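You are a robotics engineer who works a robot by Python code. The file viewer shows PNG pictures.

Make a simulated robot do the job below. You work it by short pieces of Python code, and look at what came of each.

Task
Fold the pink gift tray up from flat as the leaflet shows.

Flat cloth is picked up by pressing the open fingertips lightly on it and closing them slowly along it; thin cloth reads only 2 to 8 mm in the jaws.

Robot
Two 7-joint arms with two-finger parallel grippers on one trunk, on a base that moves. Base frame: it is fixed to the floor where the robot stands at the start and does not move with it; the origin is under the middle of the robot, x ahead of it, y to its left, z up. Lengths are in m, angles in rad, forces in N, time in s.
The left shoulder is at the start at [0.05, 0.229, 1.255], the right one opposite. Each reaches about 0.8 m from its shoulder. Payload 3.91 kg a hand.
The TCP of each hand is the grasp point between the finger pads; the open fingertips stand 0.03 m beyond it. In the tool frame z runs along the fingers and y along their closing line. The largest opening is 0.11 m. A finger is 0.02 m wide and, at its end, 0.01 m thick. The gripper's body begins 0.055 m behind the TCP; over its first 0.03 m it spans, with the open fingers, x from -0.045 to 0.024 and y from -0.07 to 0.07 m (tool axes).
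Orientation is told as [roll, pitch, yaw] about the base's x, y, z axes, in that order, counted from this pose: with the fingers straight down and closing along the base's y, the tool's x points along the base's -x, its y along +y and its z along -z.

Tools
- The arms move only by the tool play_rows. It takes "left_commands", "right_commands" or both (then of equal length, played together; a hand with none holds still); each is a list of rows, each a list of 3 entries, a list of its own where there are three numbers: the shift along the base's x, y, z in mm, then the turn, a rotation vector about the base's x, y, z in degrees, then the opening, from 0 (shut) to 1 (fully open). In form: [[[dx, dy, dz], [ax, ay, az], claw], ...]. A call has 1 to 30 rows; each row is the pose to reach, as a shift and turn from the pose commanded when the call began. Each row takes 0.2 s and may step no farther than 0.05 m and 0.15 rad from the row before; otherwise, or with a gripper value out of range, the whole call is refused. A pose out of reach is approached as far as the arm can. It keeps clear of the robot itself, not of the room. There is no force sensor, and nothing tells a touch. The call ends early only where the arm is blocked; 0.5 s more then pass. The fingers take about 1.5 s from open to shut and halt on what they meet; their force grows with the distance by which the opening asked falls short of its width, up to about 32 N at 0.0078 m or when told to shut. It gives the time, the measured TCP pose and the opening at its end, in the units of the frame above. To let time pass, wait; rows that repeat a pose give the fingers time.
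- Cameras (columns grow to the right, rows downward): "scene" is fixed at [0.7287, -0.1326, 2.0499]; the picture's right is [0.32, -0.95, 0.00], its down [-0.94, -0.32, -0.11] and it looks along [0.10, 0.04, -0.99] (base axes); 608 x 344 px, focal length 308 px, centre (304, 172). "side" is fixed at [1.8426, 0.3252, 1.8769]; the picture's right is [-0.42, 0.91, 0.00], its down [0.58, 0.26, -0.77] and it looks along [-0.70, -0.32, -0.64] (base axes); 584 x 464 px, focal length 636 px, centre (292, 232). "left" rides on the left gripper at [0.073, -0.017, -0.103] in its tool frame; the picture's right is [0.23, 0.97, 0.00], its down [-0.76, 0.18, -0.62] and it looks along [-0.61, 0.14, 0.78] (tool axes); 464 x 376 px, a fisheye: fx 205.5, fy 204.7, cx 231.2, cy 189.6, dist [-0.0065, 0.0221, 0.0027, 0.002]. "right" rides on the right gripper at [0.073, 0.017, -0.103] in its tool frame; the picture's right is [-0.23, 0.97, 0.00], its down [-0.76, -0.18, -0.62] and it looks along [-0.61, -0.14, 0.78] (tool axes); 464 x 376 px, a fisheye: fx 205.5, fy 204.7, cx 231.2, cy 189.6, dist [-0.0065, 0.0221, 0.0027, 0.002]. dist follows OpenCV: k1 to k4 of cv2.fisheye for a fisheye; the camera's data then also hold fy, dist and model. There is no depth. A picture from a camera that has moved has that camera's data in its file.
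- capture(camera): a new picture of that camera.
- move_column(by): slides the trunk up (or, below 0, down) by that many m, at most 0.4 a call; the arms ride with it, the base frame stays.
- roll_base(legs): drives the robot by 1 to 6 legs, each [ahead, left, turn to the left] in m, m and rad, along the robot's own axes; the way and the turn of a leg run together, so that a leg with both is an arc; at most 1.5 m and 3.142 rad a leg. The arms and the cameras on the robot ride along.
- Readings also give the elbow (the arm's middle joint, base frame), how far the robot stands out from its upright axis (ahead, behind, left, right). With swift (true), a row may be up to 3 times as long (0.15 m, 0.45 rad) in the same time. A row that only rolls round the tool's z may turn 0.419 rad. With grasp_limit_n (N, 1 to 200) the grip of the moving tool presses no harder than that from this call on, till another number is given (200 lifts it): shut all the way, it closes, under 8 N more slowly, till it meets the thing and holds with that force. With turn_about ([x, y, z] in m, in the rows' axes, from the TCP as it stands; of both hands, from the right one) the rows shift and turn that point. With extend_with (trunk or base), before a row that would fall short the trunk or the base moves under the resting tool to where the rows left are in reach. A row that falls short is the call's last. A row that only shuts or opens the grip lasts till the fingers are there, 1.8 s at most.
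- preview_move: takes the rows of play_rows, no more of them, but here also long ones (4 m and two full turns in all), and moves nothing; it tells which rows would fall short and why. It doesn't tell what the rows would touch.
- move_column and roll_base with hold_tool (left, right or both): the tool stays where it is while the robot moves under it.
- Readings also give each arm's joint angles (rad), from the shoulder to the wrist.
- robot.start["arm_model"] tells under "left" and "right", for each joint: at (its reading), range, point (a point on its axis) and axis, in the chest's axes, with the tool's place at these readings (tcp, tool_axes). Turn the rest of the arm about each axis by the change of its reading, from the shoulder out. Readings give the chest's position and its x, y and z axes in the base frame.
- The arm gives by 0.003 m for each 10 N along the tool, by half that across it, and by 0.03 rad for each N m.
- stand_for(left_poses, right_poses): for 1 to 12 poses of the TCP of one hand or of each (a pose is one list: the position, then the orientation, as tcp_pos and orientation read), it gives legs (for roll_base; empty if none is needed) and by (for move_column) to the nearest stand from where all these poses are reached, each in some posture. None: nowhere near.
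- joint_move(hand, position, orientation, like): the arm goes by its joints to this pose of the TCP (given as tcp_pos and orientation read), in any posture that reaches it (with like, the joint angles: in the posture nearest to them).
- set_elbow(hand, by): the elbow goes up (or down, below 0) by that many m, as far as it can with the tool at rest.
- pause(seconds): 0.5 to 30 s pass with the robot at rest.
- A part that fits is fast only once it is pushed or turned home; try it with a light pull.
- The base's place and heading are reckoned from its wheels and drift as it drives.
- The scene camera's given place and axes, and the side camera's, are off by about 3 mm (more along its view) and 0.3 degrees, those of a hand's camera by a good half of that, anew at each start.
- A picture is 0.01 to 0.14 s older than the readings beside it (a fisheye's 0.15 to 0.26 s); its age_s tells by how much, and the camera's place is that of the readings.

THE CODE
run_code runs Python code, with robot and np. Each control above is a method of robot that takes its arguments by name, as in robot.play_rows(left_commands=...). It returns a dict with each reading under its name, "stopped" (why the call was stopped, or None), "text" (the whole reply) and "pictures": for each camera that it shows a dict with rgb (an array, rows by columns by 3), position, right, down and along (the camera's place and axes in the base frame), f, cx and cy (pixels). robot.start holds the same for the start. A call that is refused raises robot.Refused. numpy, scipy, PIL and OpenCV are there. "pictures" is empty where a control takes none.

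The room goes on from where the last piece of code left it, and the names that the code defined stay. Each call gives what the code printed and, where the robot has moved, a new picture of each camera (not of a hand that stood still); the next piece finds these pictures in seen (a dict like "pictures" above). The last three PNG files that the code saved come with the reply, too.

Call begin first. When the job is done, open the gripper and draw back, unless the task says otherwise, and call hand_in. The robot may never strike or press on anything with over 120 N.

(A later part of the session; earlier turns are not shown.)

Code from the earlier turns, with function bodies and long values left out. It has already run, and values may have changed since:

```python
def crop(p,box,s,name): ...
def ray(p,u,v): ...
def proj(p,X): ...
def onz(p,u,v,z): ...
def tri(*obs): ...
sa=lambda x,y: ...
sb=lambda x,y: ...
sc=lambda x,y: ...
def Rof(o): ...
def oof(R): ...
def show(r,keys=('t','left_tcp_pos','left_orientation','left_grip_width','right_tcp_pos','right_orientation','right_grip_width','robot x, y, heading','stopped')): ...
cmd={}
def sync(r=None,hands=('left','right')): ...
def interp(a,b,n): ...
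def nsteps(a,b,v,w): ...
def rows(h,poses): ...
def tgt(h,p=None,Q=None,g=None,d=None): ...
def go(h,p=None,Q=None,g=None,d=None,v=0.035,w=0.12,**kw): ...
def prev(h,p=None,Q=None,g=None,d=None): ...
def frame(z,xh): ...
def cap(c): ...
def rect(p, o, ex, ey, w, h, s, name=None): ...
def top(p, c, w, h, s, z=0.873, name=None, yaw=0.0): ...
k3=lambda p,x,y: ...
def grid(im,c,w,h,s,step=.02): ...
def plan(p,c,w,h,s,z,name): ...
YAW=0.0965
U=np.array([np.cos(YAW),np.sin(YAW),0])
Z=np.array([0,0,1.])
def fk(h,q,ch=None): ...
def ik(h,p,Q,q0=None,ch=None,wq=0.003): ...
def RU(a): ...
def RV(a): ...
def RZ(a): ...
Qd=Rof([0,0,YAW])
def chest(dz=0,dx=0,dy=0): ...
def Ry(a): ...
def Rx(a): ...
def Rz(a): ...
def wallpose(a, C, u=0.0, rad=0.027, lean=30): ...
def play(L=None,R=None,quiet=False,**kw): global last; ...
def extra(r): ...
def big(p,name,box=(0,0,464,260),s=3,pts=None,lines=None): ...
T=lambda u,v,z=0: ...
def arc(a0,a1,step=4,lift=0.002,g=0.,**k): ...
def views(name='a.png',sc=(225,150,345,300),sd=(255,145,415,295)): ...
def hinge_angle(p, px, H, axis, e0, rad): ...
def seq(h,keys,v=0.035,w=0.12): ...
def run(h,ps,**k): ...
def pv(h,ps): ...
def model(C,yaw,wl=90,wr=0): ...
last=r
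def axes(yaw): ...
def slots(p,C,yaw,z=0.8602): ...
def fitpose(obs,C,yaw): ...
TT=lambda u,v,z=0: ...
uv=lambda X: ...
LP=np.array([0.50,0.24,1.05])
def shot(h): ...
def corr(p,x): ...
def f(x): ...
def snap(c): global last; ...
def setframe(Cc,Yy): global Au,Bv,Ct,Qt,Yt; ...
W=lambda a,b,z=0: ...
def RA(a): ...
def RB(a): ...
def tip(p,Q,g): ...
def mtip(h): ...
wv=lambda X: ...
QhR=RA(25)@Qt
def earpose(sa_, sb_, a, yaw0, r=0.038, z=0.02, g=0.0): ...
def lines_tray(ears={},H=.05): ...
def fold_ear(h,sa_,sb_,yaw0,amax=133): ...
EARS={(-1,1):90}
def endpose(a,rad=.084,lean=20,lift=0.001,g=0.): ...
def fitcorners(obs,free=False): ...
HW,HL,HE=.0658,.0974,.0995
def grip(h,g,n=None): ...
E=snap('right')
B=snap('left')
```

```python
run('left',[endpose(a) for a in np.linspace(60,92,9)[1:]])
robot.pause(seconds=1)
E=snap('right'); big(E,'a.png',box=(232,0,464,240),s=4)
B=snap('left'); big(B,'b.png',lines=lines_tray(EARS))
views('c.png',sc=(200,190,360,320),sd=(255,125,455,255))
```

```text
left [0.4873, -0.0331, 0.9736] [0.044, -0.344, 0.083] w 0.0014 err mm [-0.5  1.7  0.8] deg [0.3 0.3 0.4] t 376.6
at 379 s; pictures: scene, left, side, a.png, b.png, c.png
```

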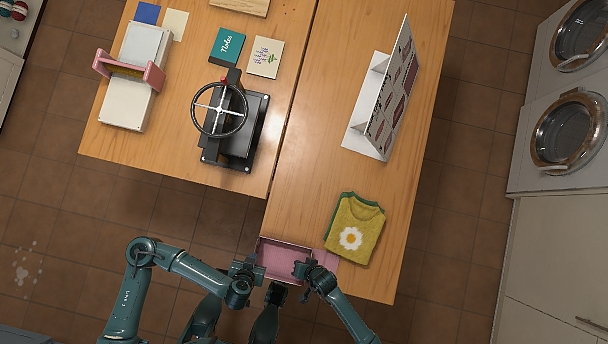

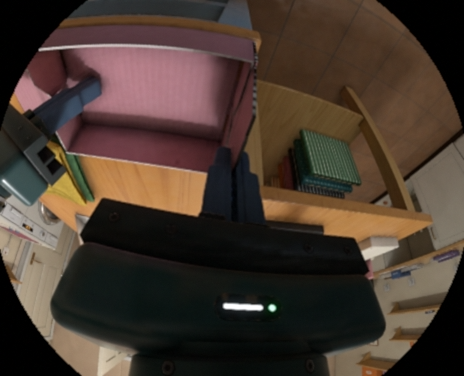

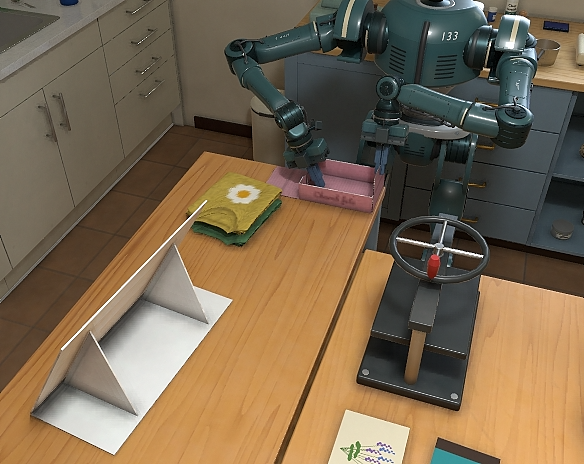

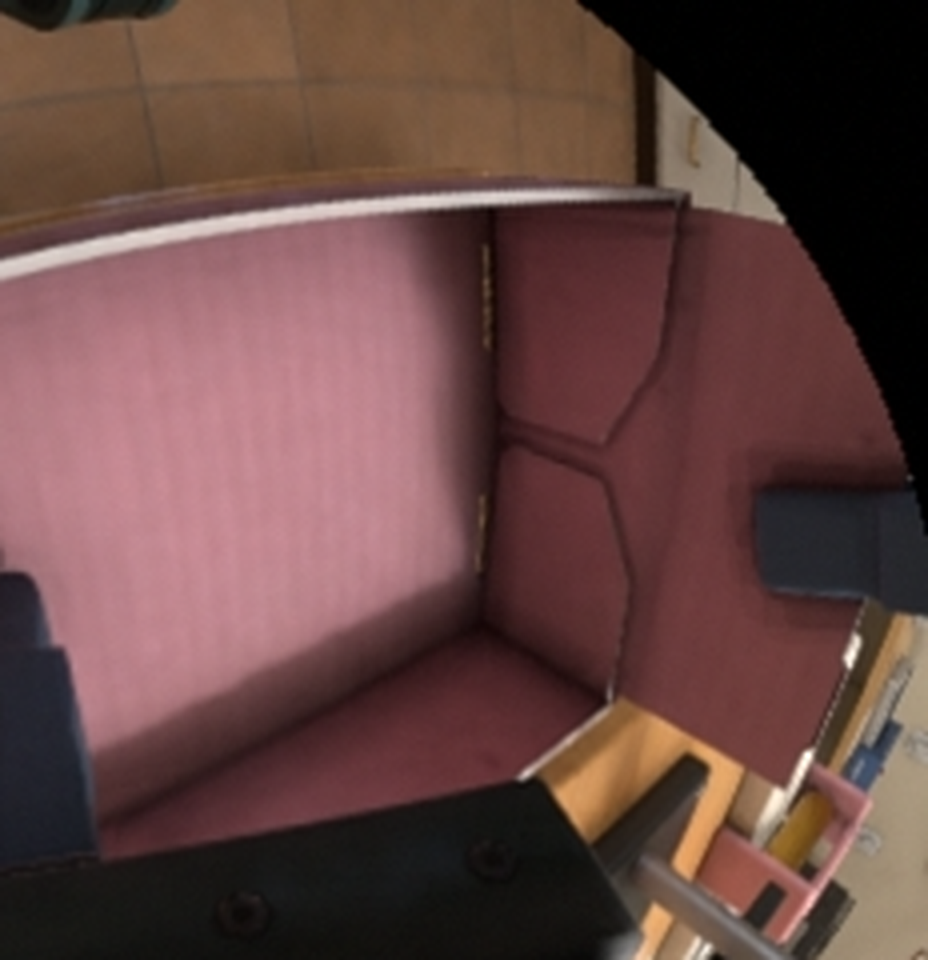

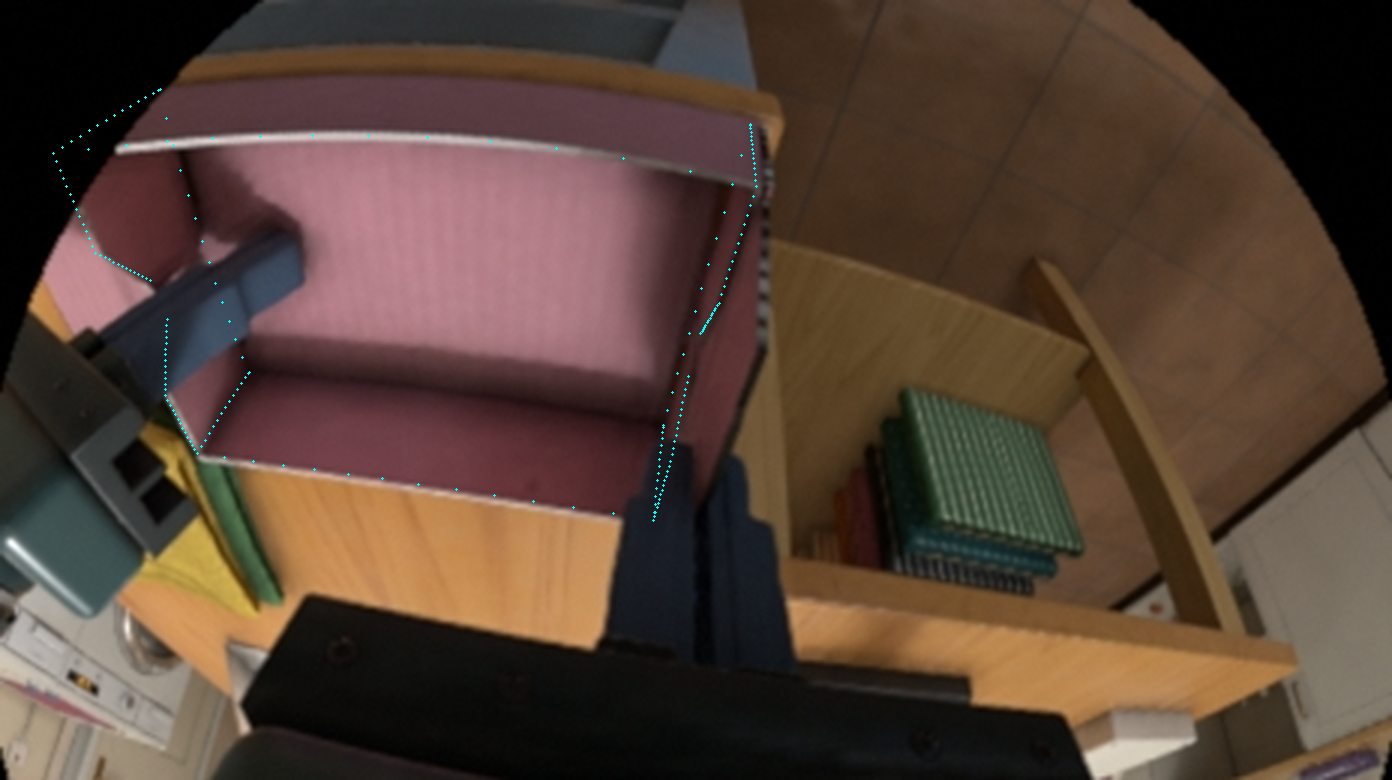

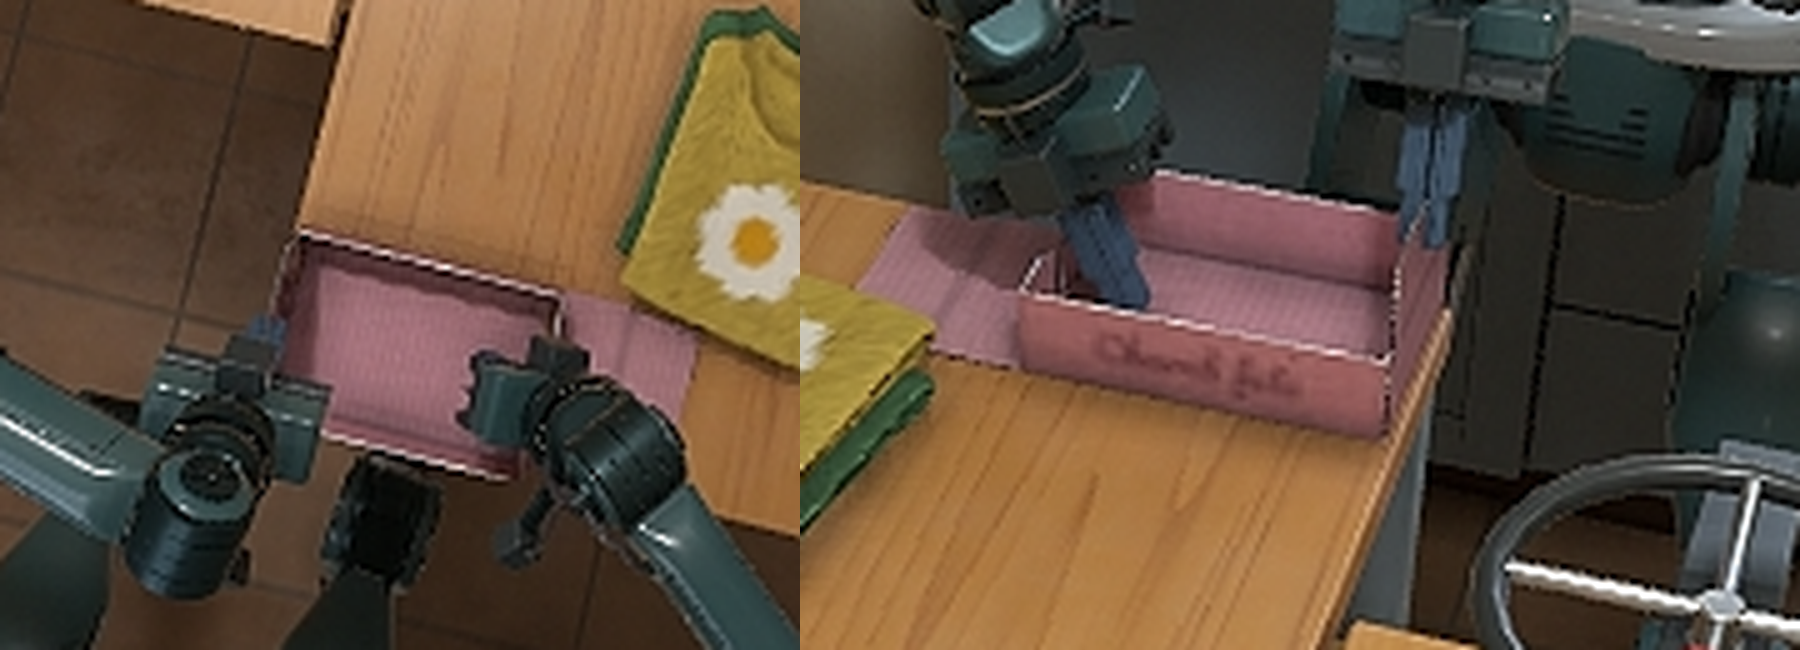

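```python
run('left',[endpose(a) for a in np.linspace(92,62,9)[1:]])
grip('left',.35,32)
B=snap('left'); big(B,'b.png',lines=lines_tray(EARS))
run('left',seq('left',[endpose(62,.15,g=.35)],v=.02))
go('left',LP,RA(-15)@Qd,g=1.)
run('right',seq('right',[tip(W(0,-.055,.03),QhR,0.),tip(W(0,-.06,.09),QhR,0.)],v=.02))
run('right',seq('right',[tip(W(0,-.01,.11),RZ(-90)@Qt,.35)]))
E=snap('right'); big(E,'a.png',lines=lines_tray(EARS))
views('c.png',sc=(200,190,360,320),sd=(255,125,455,255))
```

```text
left [0.4831, 0.0205, 0.9629] [-0.516, -0.305, 0.262] w 0.0014 err mm [ 0.5 -1.1  3.1] deg [-0.1  0.1  0. ] t 380.7
left grip 0.0385
left [0.48, 0.0533, 1.0216] [-0.516, -0.305, 0.262] w 0.0385 err mm [0.2 0.9 3.6] deg [-0.1  0.1  0. ] t 383.8
left [0.5018, 0.2415, 1.0528] [-0.263, 0.005, 0.098] w 0.11 err mm [1.8 1.5 2.8] deg [-0.1  0.2  0.1] t 385.4
right [0.5127, -0.2002, 0.9764] [0.437, -0.004, 0.1] w 0.0 err mm [-0.9  1.2 -0.5] deg [ 0.1 -0.2  0. ] t 387.6
right [0.5073, -0.1401, 0.9968] [0.002, -0.001, -1.479] w 0.0379 err mm [-0.4 -1.1 -2.9] deg [-0.  -0.1 -0. ] t 390.9
at 391 s; pictures: scene, right, left, side, b.png, a.png, c.png
```

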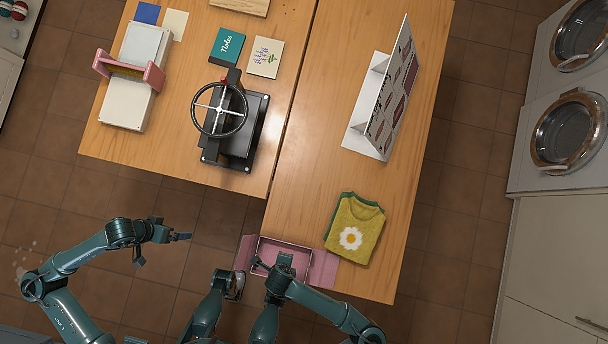

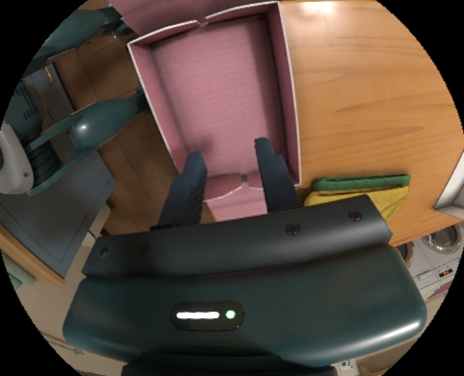

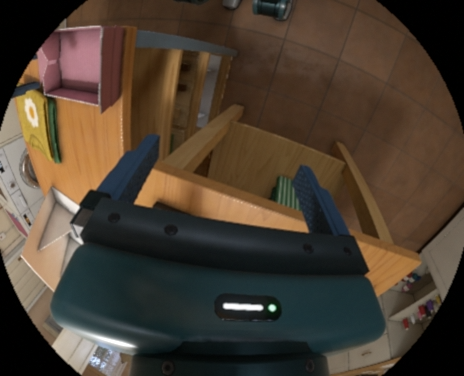

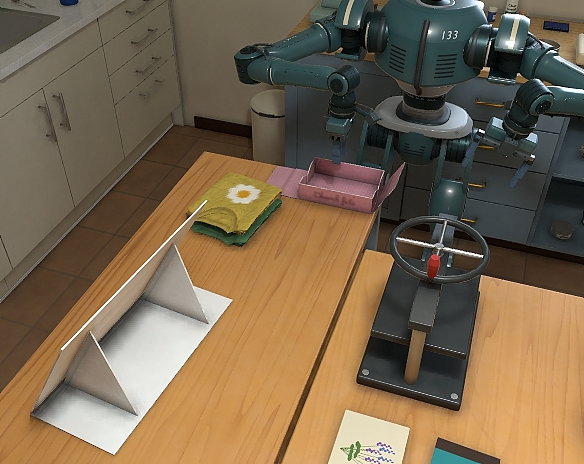

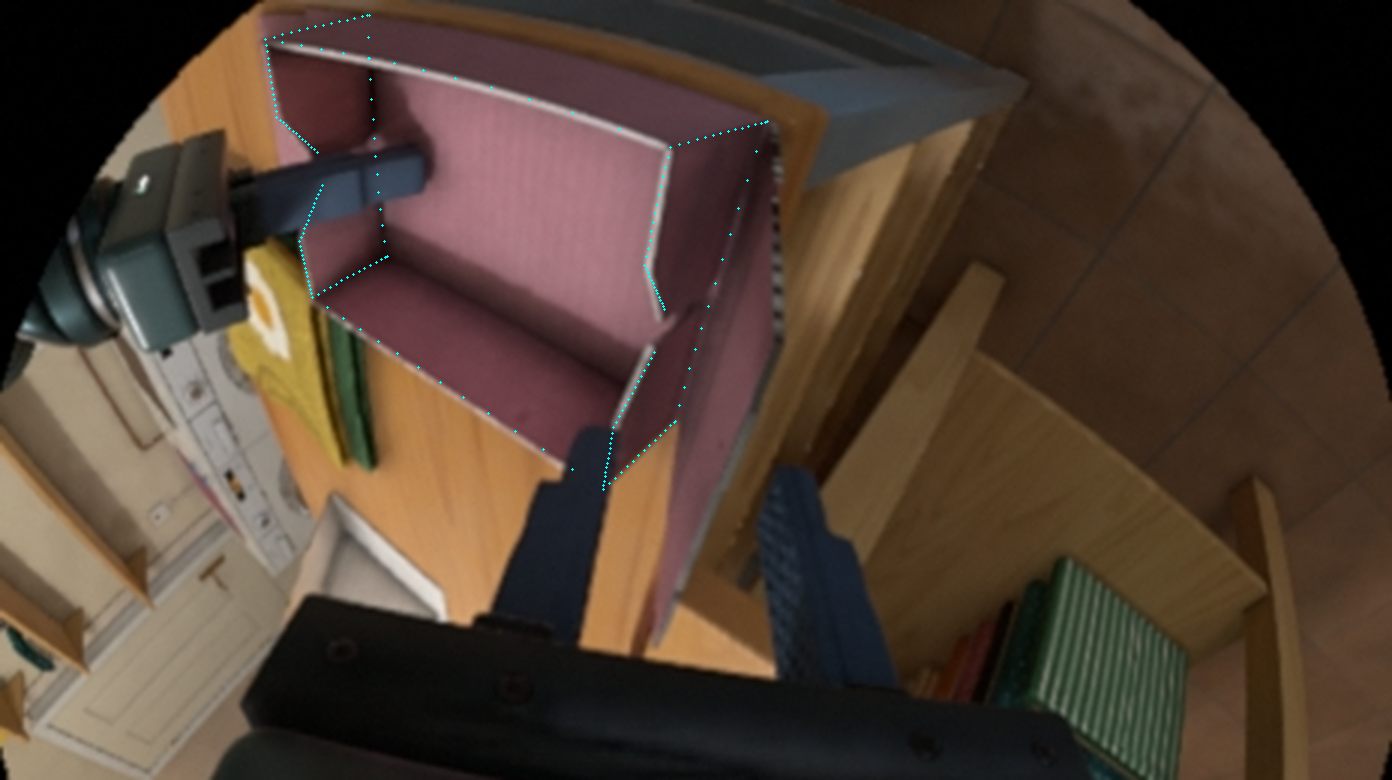

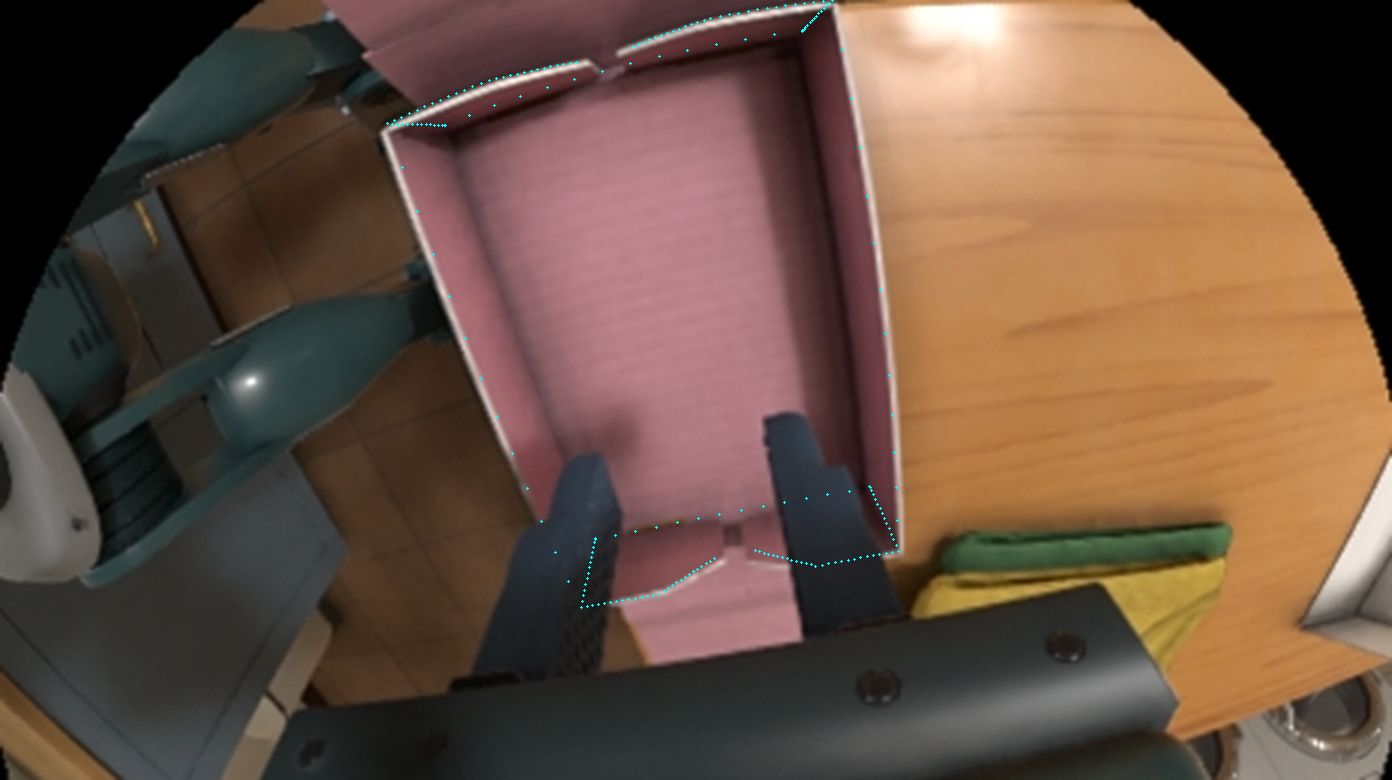

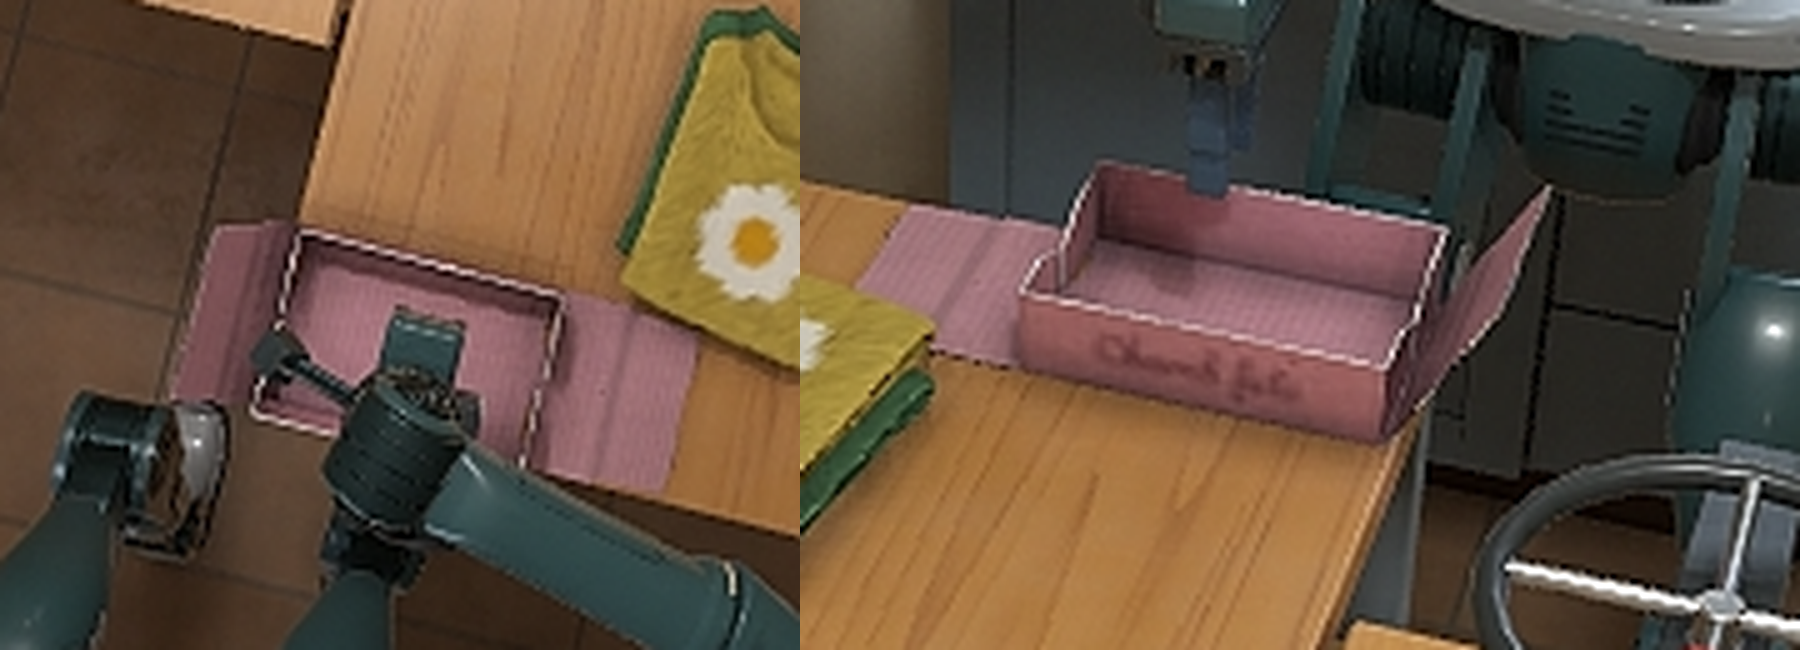

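```python
run('right',seq('right',[tip(W(-.03,0,.12),RZ(-180)@Qt,.35),tip(W(-HW,0,.09),RZ(-269.9)@Qt,.35)]))
print(last['right_joint angles'])
E=snap('right'); big(E,'a.png',lines=lines_tray(EARS))
run('right',seq('right',[tip(W(-HW,0,.017),RZ(90)@Qt,.35)],v=.02))
grip('right',0.,32)
go('right',d=-Au*.012+Bv*.015+Z*.006,v=.005)
go('right',d=Z*.085,v=.012)
views('c.png',sc=(200,190,360,320),sd=(235,115,435,245))
```

```text
right [0.4417, -0.1378, 0.979] [0.0, -0.006, 1.669] w 0.0379 err mm [ 0.4 -2.8 -0.7] deg [0.3 0.  0.3] t 397.7
[0.995, 0.653, -0.997, 2.285, -1.803, 1.995, 3.007]
right [0.441, -0.1367, 0.9076] [-0.001, -0.004, 1.668] w 0.0379 err mm [-0.3 -1.7  0.9] deg [ 0.2 -0.   0.3] t 399.6
right grip 0.0012
right [0.4272, -0.1221, 0.9134] [0.001, -0.005, 1.66] w 0.0012 err mm [-0.8 -0.9  0.7] deg [ 0.3  0.1 -0.1] t 402.1
EXTRA ['right hand out of reach, approached as far as the arm can: row 4 (row 4: joint 6, 7 at its end (1 is at the shoulder); short by 0.008 m and 0.0 rad)']
STOPPED None
right [0.4283, -0.123, 0.9457] [0.001, -0.007, 1.67] w 0.0012 err mm [  0.3  -1.8 -52. ] deg [0.4 0.1 0.4] t 403.2
Traceback (most recent call last):
  File "code60", line 8, in <module>
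    go('right',d=Z*.085,v=.012)
    ~~^^^^^^^^^^^^^^^^^^^^^^^^^
  File "code6", line 40, in go
    return play(L=ps,**kw) if h=='left' else play(R=ps,**kw)
                                             ~~~~^^^^^^^^^^^
  File "code17", line 22, in play
    sync(r,[h for h,x in (('left',L),('right',R)) if x]); raise RuntimeError('stopped')
                                                          ^^^^^^^^^^^^^^^^^^^^^^^^^^^^^
RuntimeError: stopped
at 403 s; pictures: scene, right, side, a.png
```

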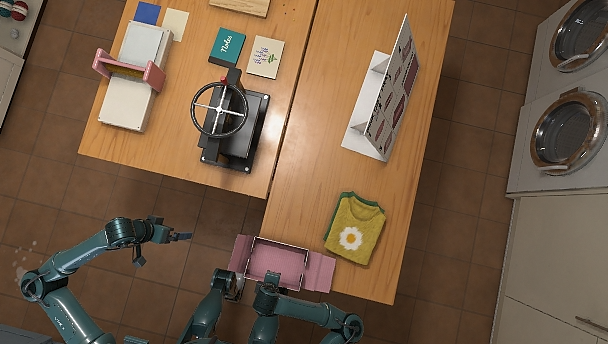

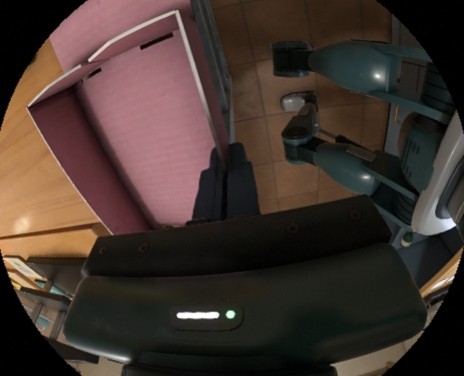

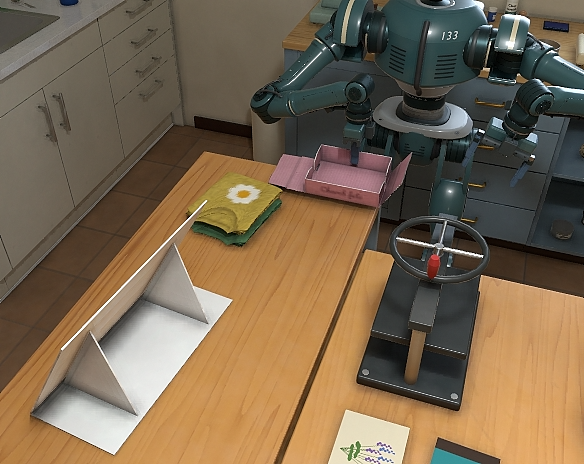

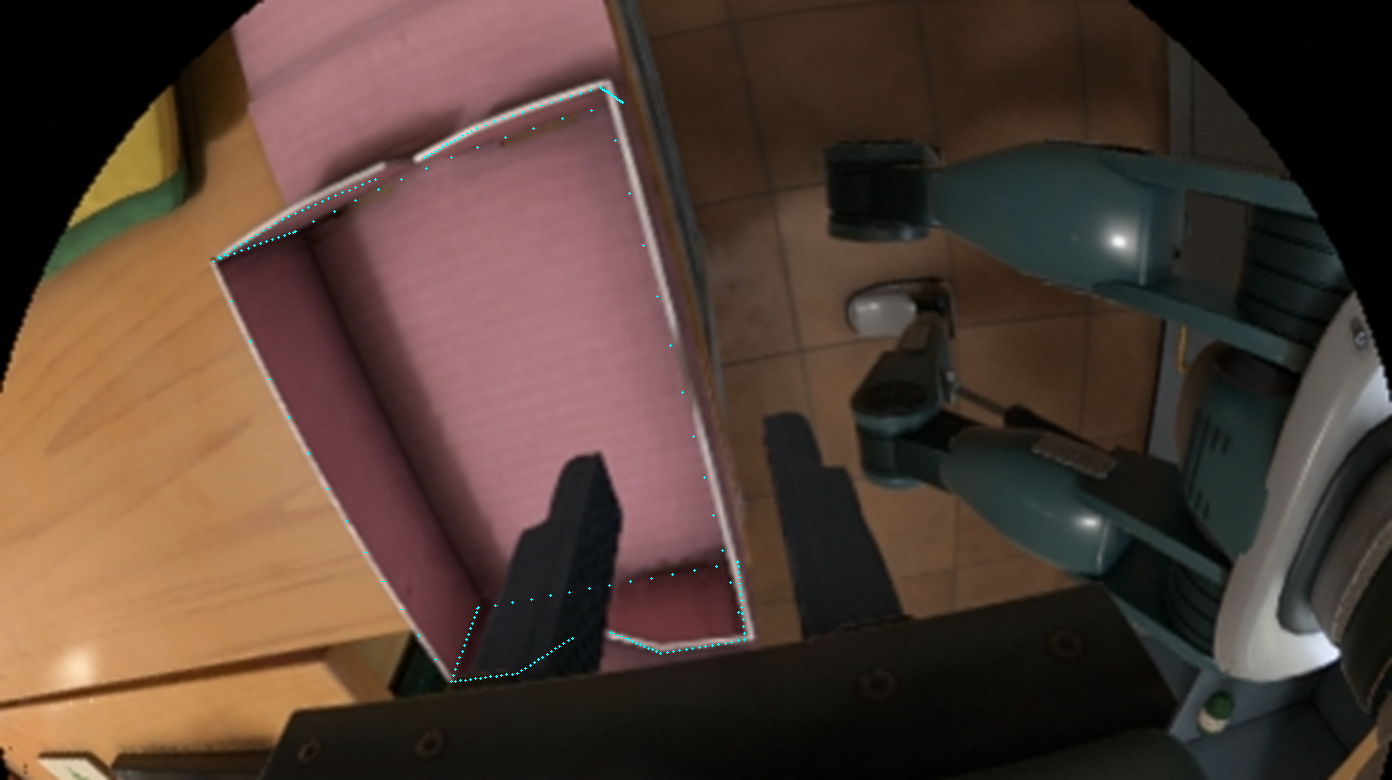

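```python
p0,Q0,_=cmd['right']; ztop=Ct[2]+.047+.09
ps=[[p0+(-Au*.012)*t+Z*(ztop-p0[2])*t**1.5,RZ(7*t)@Q0,0.] for t in np.linspace(0,1,7)[1:]]
pv('right',ps); run('right',ps); print(last['right_joint angles'])
C3=TT(-.118,-.026); Y3=YAW-np.pi/2
p0,Q0,_=cmd['right']; y0=oof(Q0)[2]-np.pi/2
c0=p0+axes(y0)[0]*HW
ps=[]
for t in np.linspace(0,1,46)[1:]:
    y=y0+(YAW+np.pi-y0)*t; c=c0+(C3-c0)*t+U*.04*np.sin(np.pi*t); c[2]=ztop
    ps.append([c-axes(y)[0]*HW,Rof([0,0,y+np.pi/2]),0.])
pv('right',ps)
views('c.png',sc=(200,190,360,320),sd=(235,115,435,245))
```

```text
every row is in reach
EXTRA ['right hand out of reach, approached as far as the arm can: row 5 (row 5: joint 6, 7 at its end (1 is at the shoulder); short by 0.012 m and 0.017 rad)']
STOPPED None
right [0.4208, -0.1257, 0.9737] [-0.002, -0.008, 1.753] w 0.0012 err mm [  4.4  -1.6 -23. ] deg [ 0.1 -0.2 -2.2] t 404.6
Traceback (most recent call last):
  File "code61", line 4, in <module>
    pv('right',ps); run('right',ps); print(last['right_joint angles'])
                    ~~~^^^^^^^^^^^^
  File "code25", line 11, in run
    def run(h,ps,**k): return play(L=ps,**k) if h=='left' else play(R=ps,**k)
                                                               ~~~~^^^^^^^^^^
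  File "code17", line 22, in play
    sync(r,[h for h,x in (('left',L),('right',R)) if x]); raise RuntimeError('stopped')
                                                          ^^^^^^^^^^^^^^^^^^^^^^^^^^^^^
RuntimeError: stopped
at 405 s; pictures: scene, right, side
```

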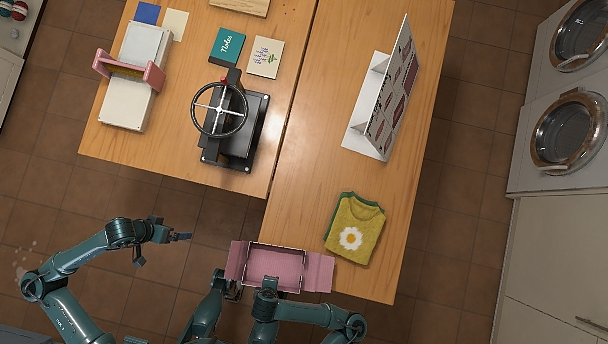

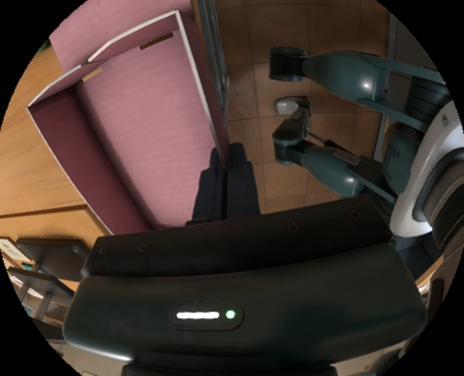

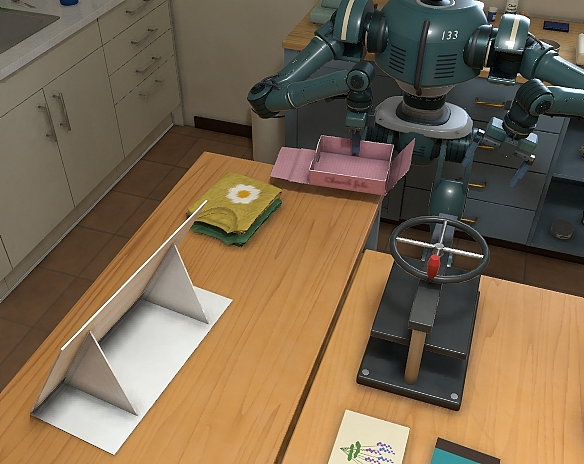

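```python
r=robot.move_column(by=0.03); last=r; sync(); print(r['right_tcp_pos'],r['right_joint angles'])
p0,Q0,_=cmd['right']; y0=oof(Q0)[2]-np.pi/2; ztop=p0[2]
c0=p0+axes(y0)[0]*HW
C3=TT(-.118,-.026)
ps=[]
for t in np.linspace(0,1,41)[1:]:
    y=y0+(YAW+np.pi-y0)*t; c=c0+(C3-c0)*t+U*.04*np.sin(np.pi*t); c[2]=ztop
    ps.append([c-axes(y)[0]*HW,Rof([0,0,y+np.pi/2]),0.])
pv('right',ps)
run('right',ps[:20]); print(last['right_joint angles'])
views('c.png',sc=(200,190,360,320),sd=(235,115,435,245))
```

```text
[0.4212, -0.1253, 1.0034] [0.979, 0.604, -1.019, 2.332, -1.815, 2.016, 3.011]
every row is in reach
right [0.5437, -0.1851, 1.0062] [0.004, -0.003, -3.003] w 0.0012 err mm [-2.3 -0.1  2.8] deg [-0.3  0.1 -0. ] t 410.0
[1.278, 0.813, -1.253, 1.95, -1.721, 1.742, 1.037]
at 410 s; pictures: scene, right, left, side, c.png
```

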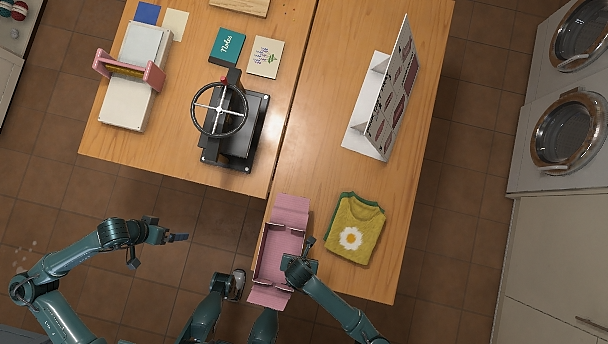

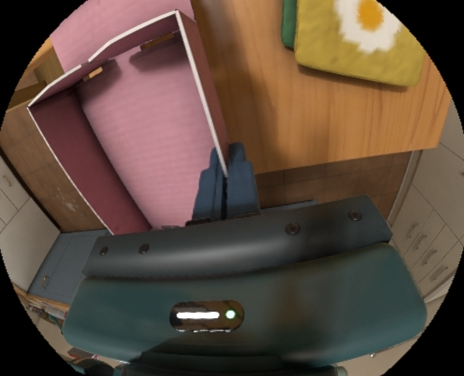

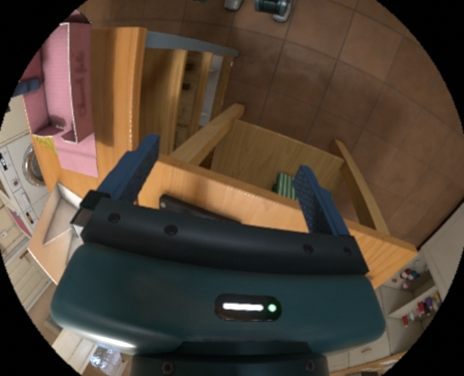

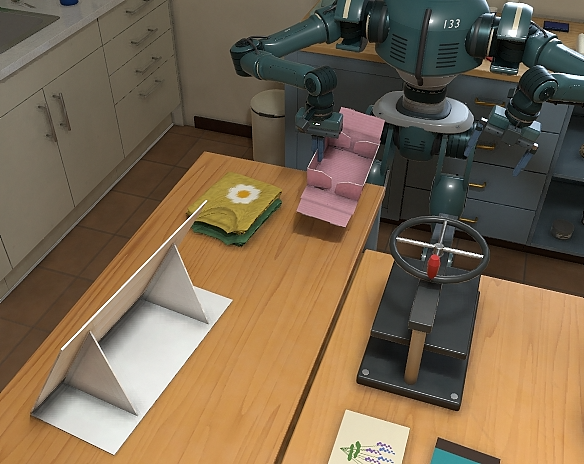

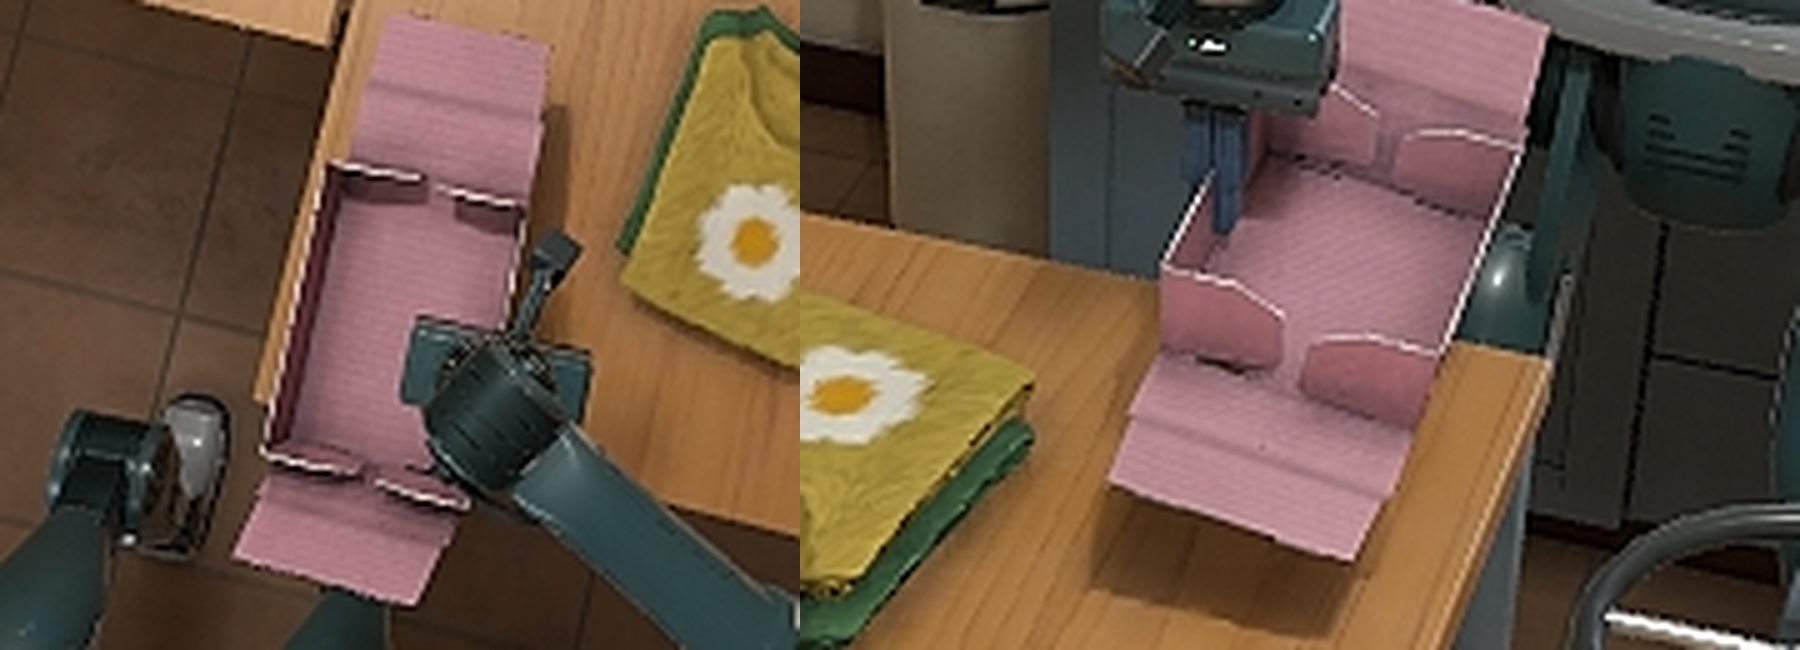

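```python
run('right',ps[20:])
setframe(C3,YAW-np.pi/2)
run('right',seq('right',[tip(W(HW,0,.0175),RZ(-90)@Qt,0.)],v=.011))
print(wv(mtip('right')))
grip('right',.35)
go('right',d=Z*.07,v=.025)
run('right',seq('right',[tip(W(0,-.035,.125),RZ(-90)@Qt,1.)]))
E=snap('right'); big(E,'a.png',lines=lines_tray(EARS))
views('c.png',sc=(200,190,360,320),sd=(235,115,435,245))
```

```text
right [0.5742, -0.1273, 1.0051] [0.007, -0.003, -1.477] w 0.0012 err mm [0.5 0.3 1.7] deg [-0.1 -0.4 -0.2] t 414.3
right [0.5736, -0.1258, 0.9069] [0.006, -0.004, -1.481] w 0.0012 err mm [-0.1  1.8 -0.3] deg [-0.2 -0.4 -0.4] t 417.3
[66.   1.7 17.2]
right grip 0.038
right [0.5731, -0.1273, 0.981] [0.007, -0.004, -1.47] w 0.038 err mm [-0.6  0.3  3.8] deg [-0.2 -0.4  0.2] t 419.4
right [0.5101, -0.1706, 1.0169] [0.006, -0.002, -1.473] w 0.1099 err mm [-1.5 -1.8  2.2] deg [-0.1 -0.4  0.1] t 420.5
at 421 s; pictures: scene, right, side, a.png, c.png
```

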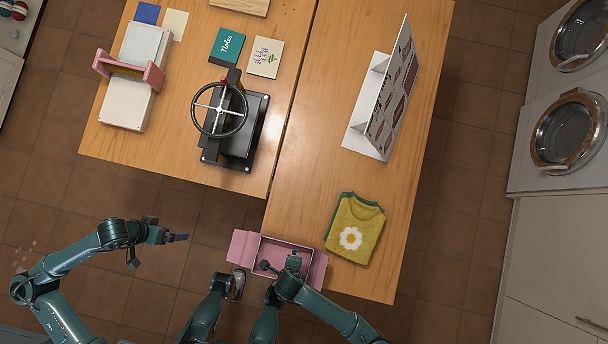

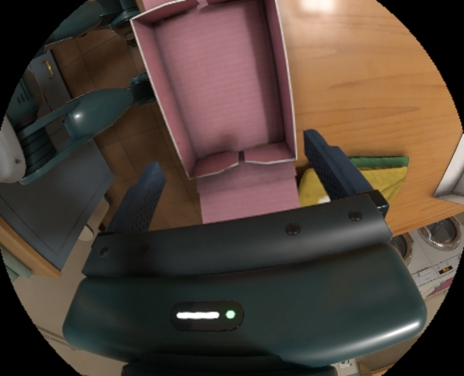

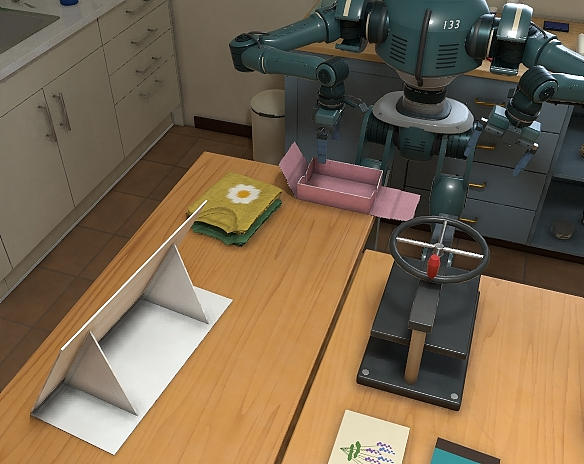

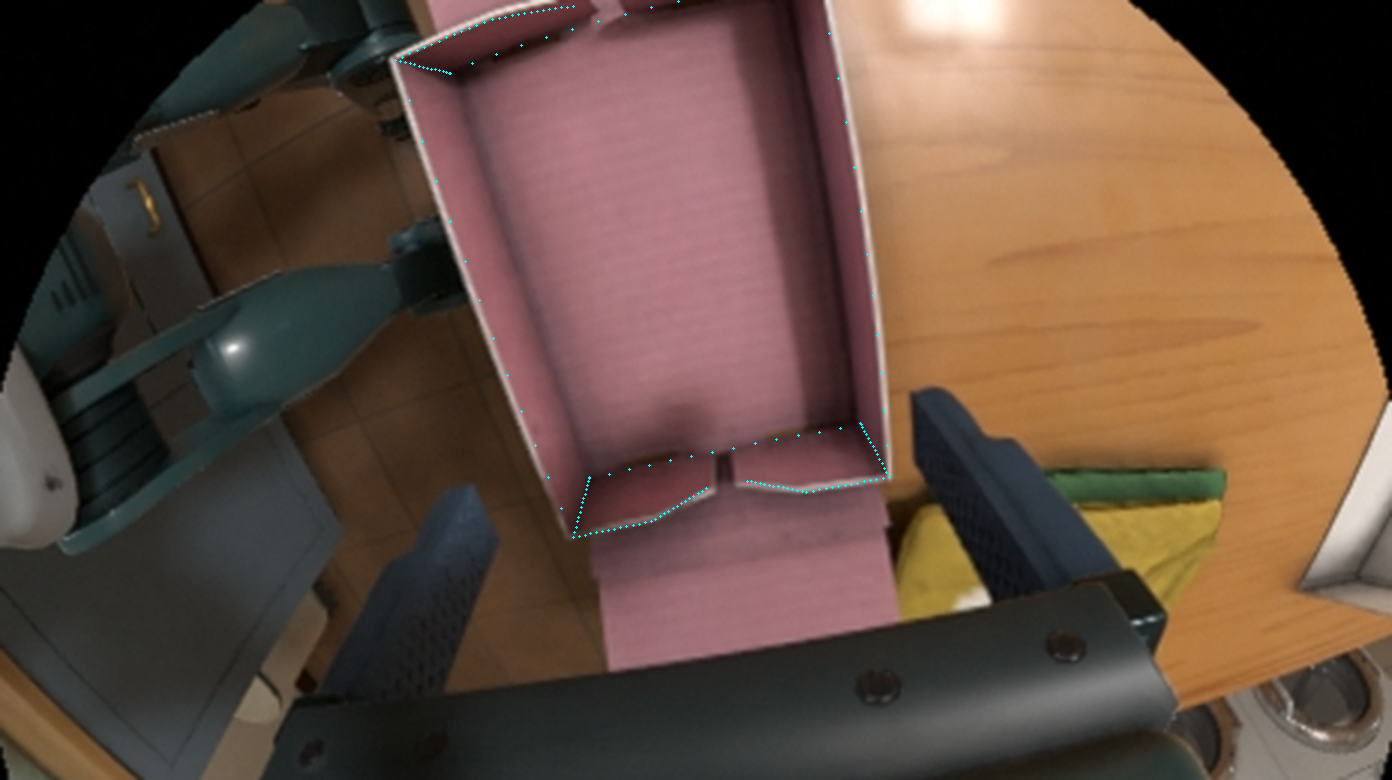

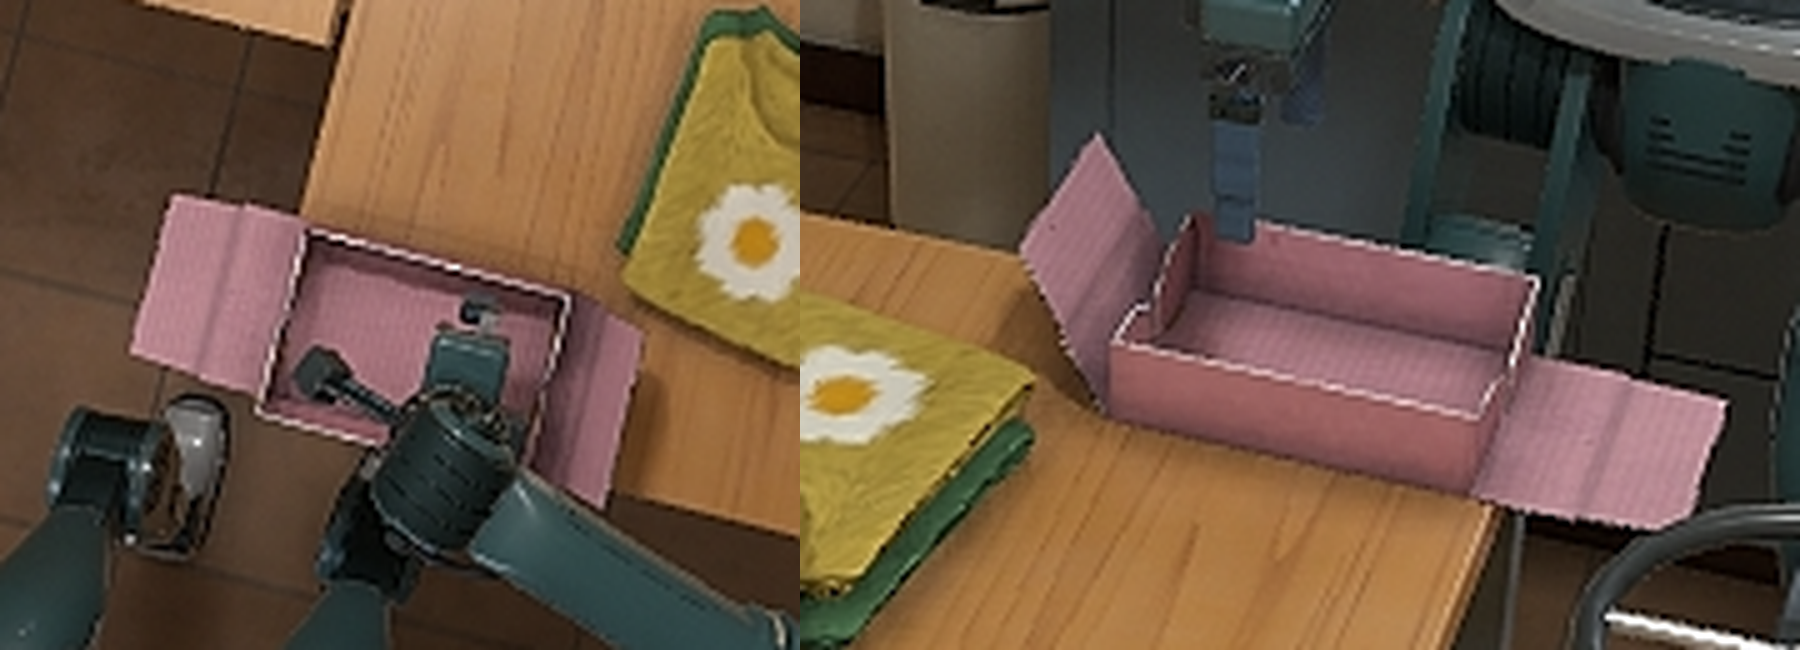

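```python
r=robot.move_column(by=-0.03); last=r; sync()
grip('right',0.,32)
QhR=RA(12)@Qt
run('right',seq('right',[tip(W(0,-.03,.09),QhR,0.)]))
run('right',seq('right',[tip(W(0,-.03,.014),QhR,0.)],v=.02))
for z in (.007,.003,0.):
    run('right',[tip(W(0,-.03,z),QhR,0.)]*2,quiet=True); print(z,wv(mtip('right')))
grip('left',.35)
run('left',seq('left',[endpose(45,.16,g=.35)]))
B=snap('left'); big(B,'b.png',lines=lines_tray(EARS)+[(W(-.06,.207),W(.06,.207))])
run('left',seq('left',[endpose(20,.15,g=.35),endpose(0,.135,g=.35,lift=-.002)],v=.025))
print(last['left_joint angles'],last['left_elbow'])
B=snap('left'); big(B,'a.png',lines=[(W(-.06,.207),W(.06,.207)),(W(-.066,.152),W(.066,.152)),(W(-.066,.0995),W(.066,.0995))])
pv('left',seq('left',[endpose(0,.084,g=.35)],v=.015)+[endpose(a) for a in np.arange(5,93,5)])
```

```text
right grip 0.0
right [0.5115, -0.1702, 0.9782] [0.21, 0.001, 0.091] w 0.0 err mm [-0.2 -0.2 -0.8] deg [ 0.   0.1 -0.3] t 427.4
right [0.5107, -0.1672, 0.9037] [0.212, 0.004, 0.09] w 0.0 err mm [-1.   2.8  0.7] deg [ 0.1  0.2 -0.4] t 428.5
0.007 [ -0.1 -29.8   8.9]
0.003 [ -1.1 -28.    4.1]
0.0 [ -0.6 -28.5   3.6]
left grip 0.0383
left [0.4752, 0.0954, 0.9919] [-0.815, -0.244, 0.35] w 0.0383 err mm [-0.4 -1.2 -1.9] deg [0.1 0.  0.1] t 433.5
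left [0.4706, 0.1267, 0.8589] [-1.571, -0.001, 0.443] w 0.0383 err mm [-2.1  0.2  1.2] deg [ 0.  -0.1 -0.1] t 437.7
[1.059, 0.997, -2.072, 1.758, -2.335, -0.803, -1.473] [0.2705, 0.4623, 1.0801]
every row is in reach
at 438 s; pictures: scene, right, left, side, b.png, a.png
```

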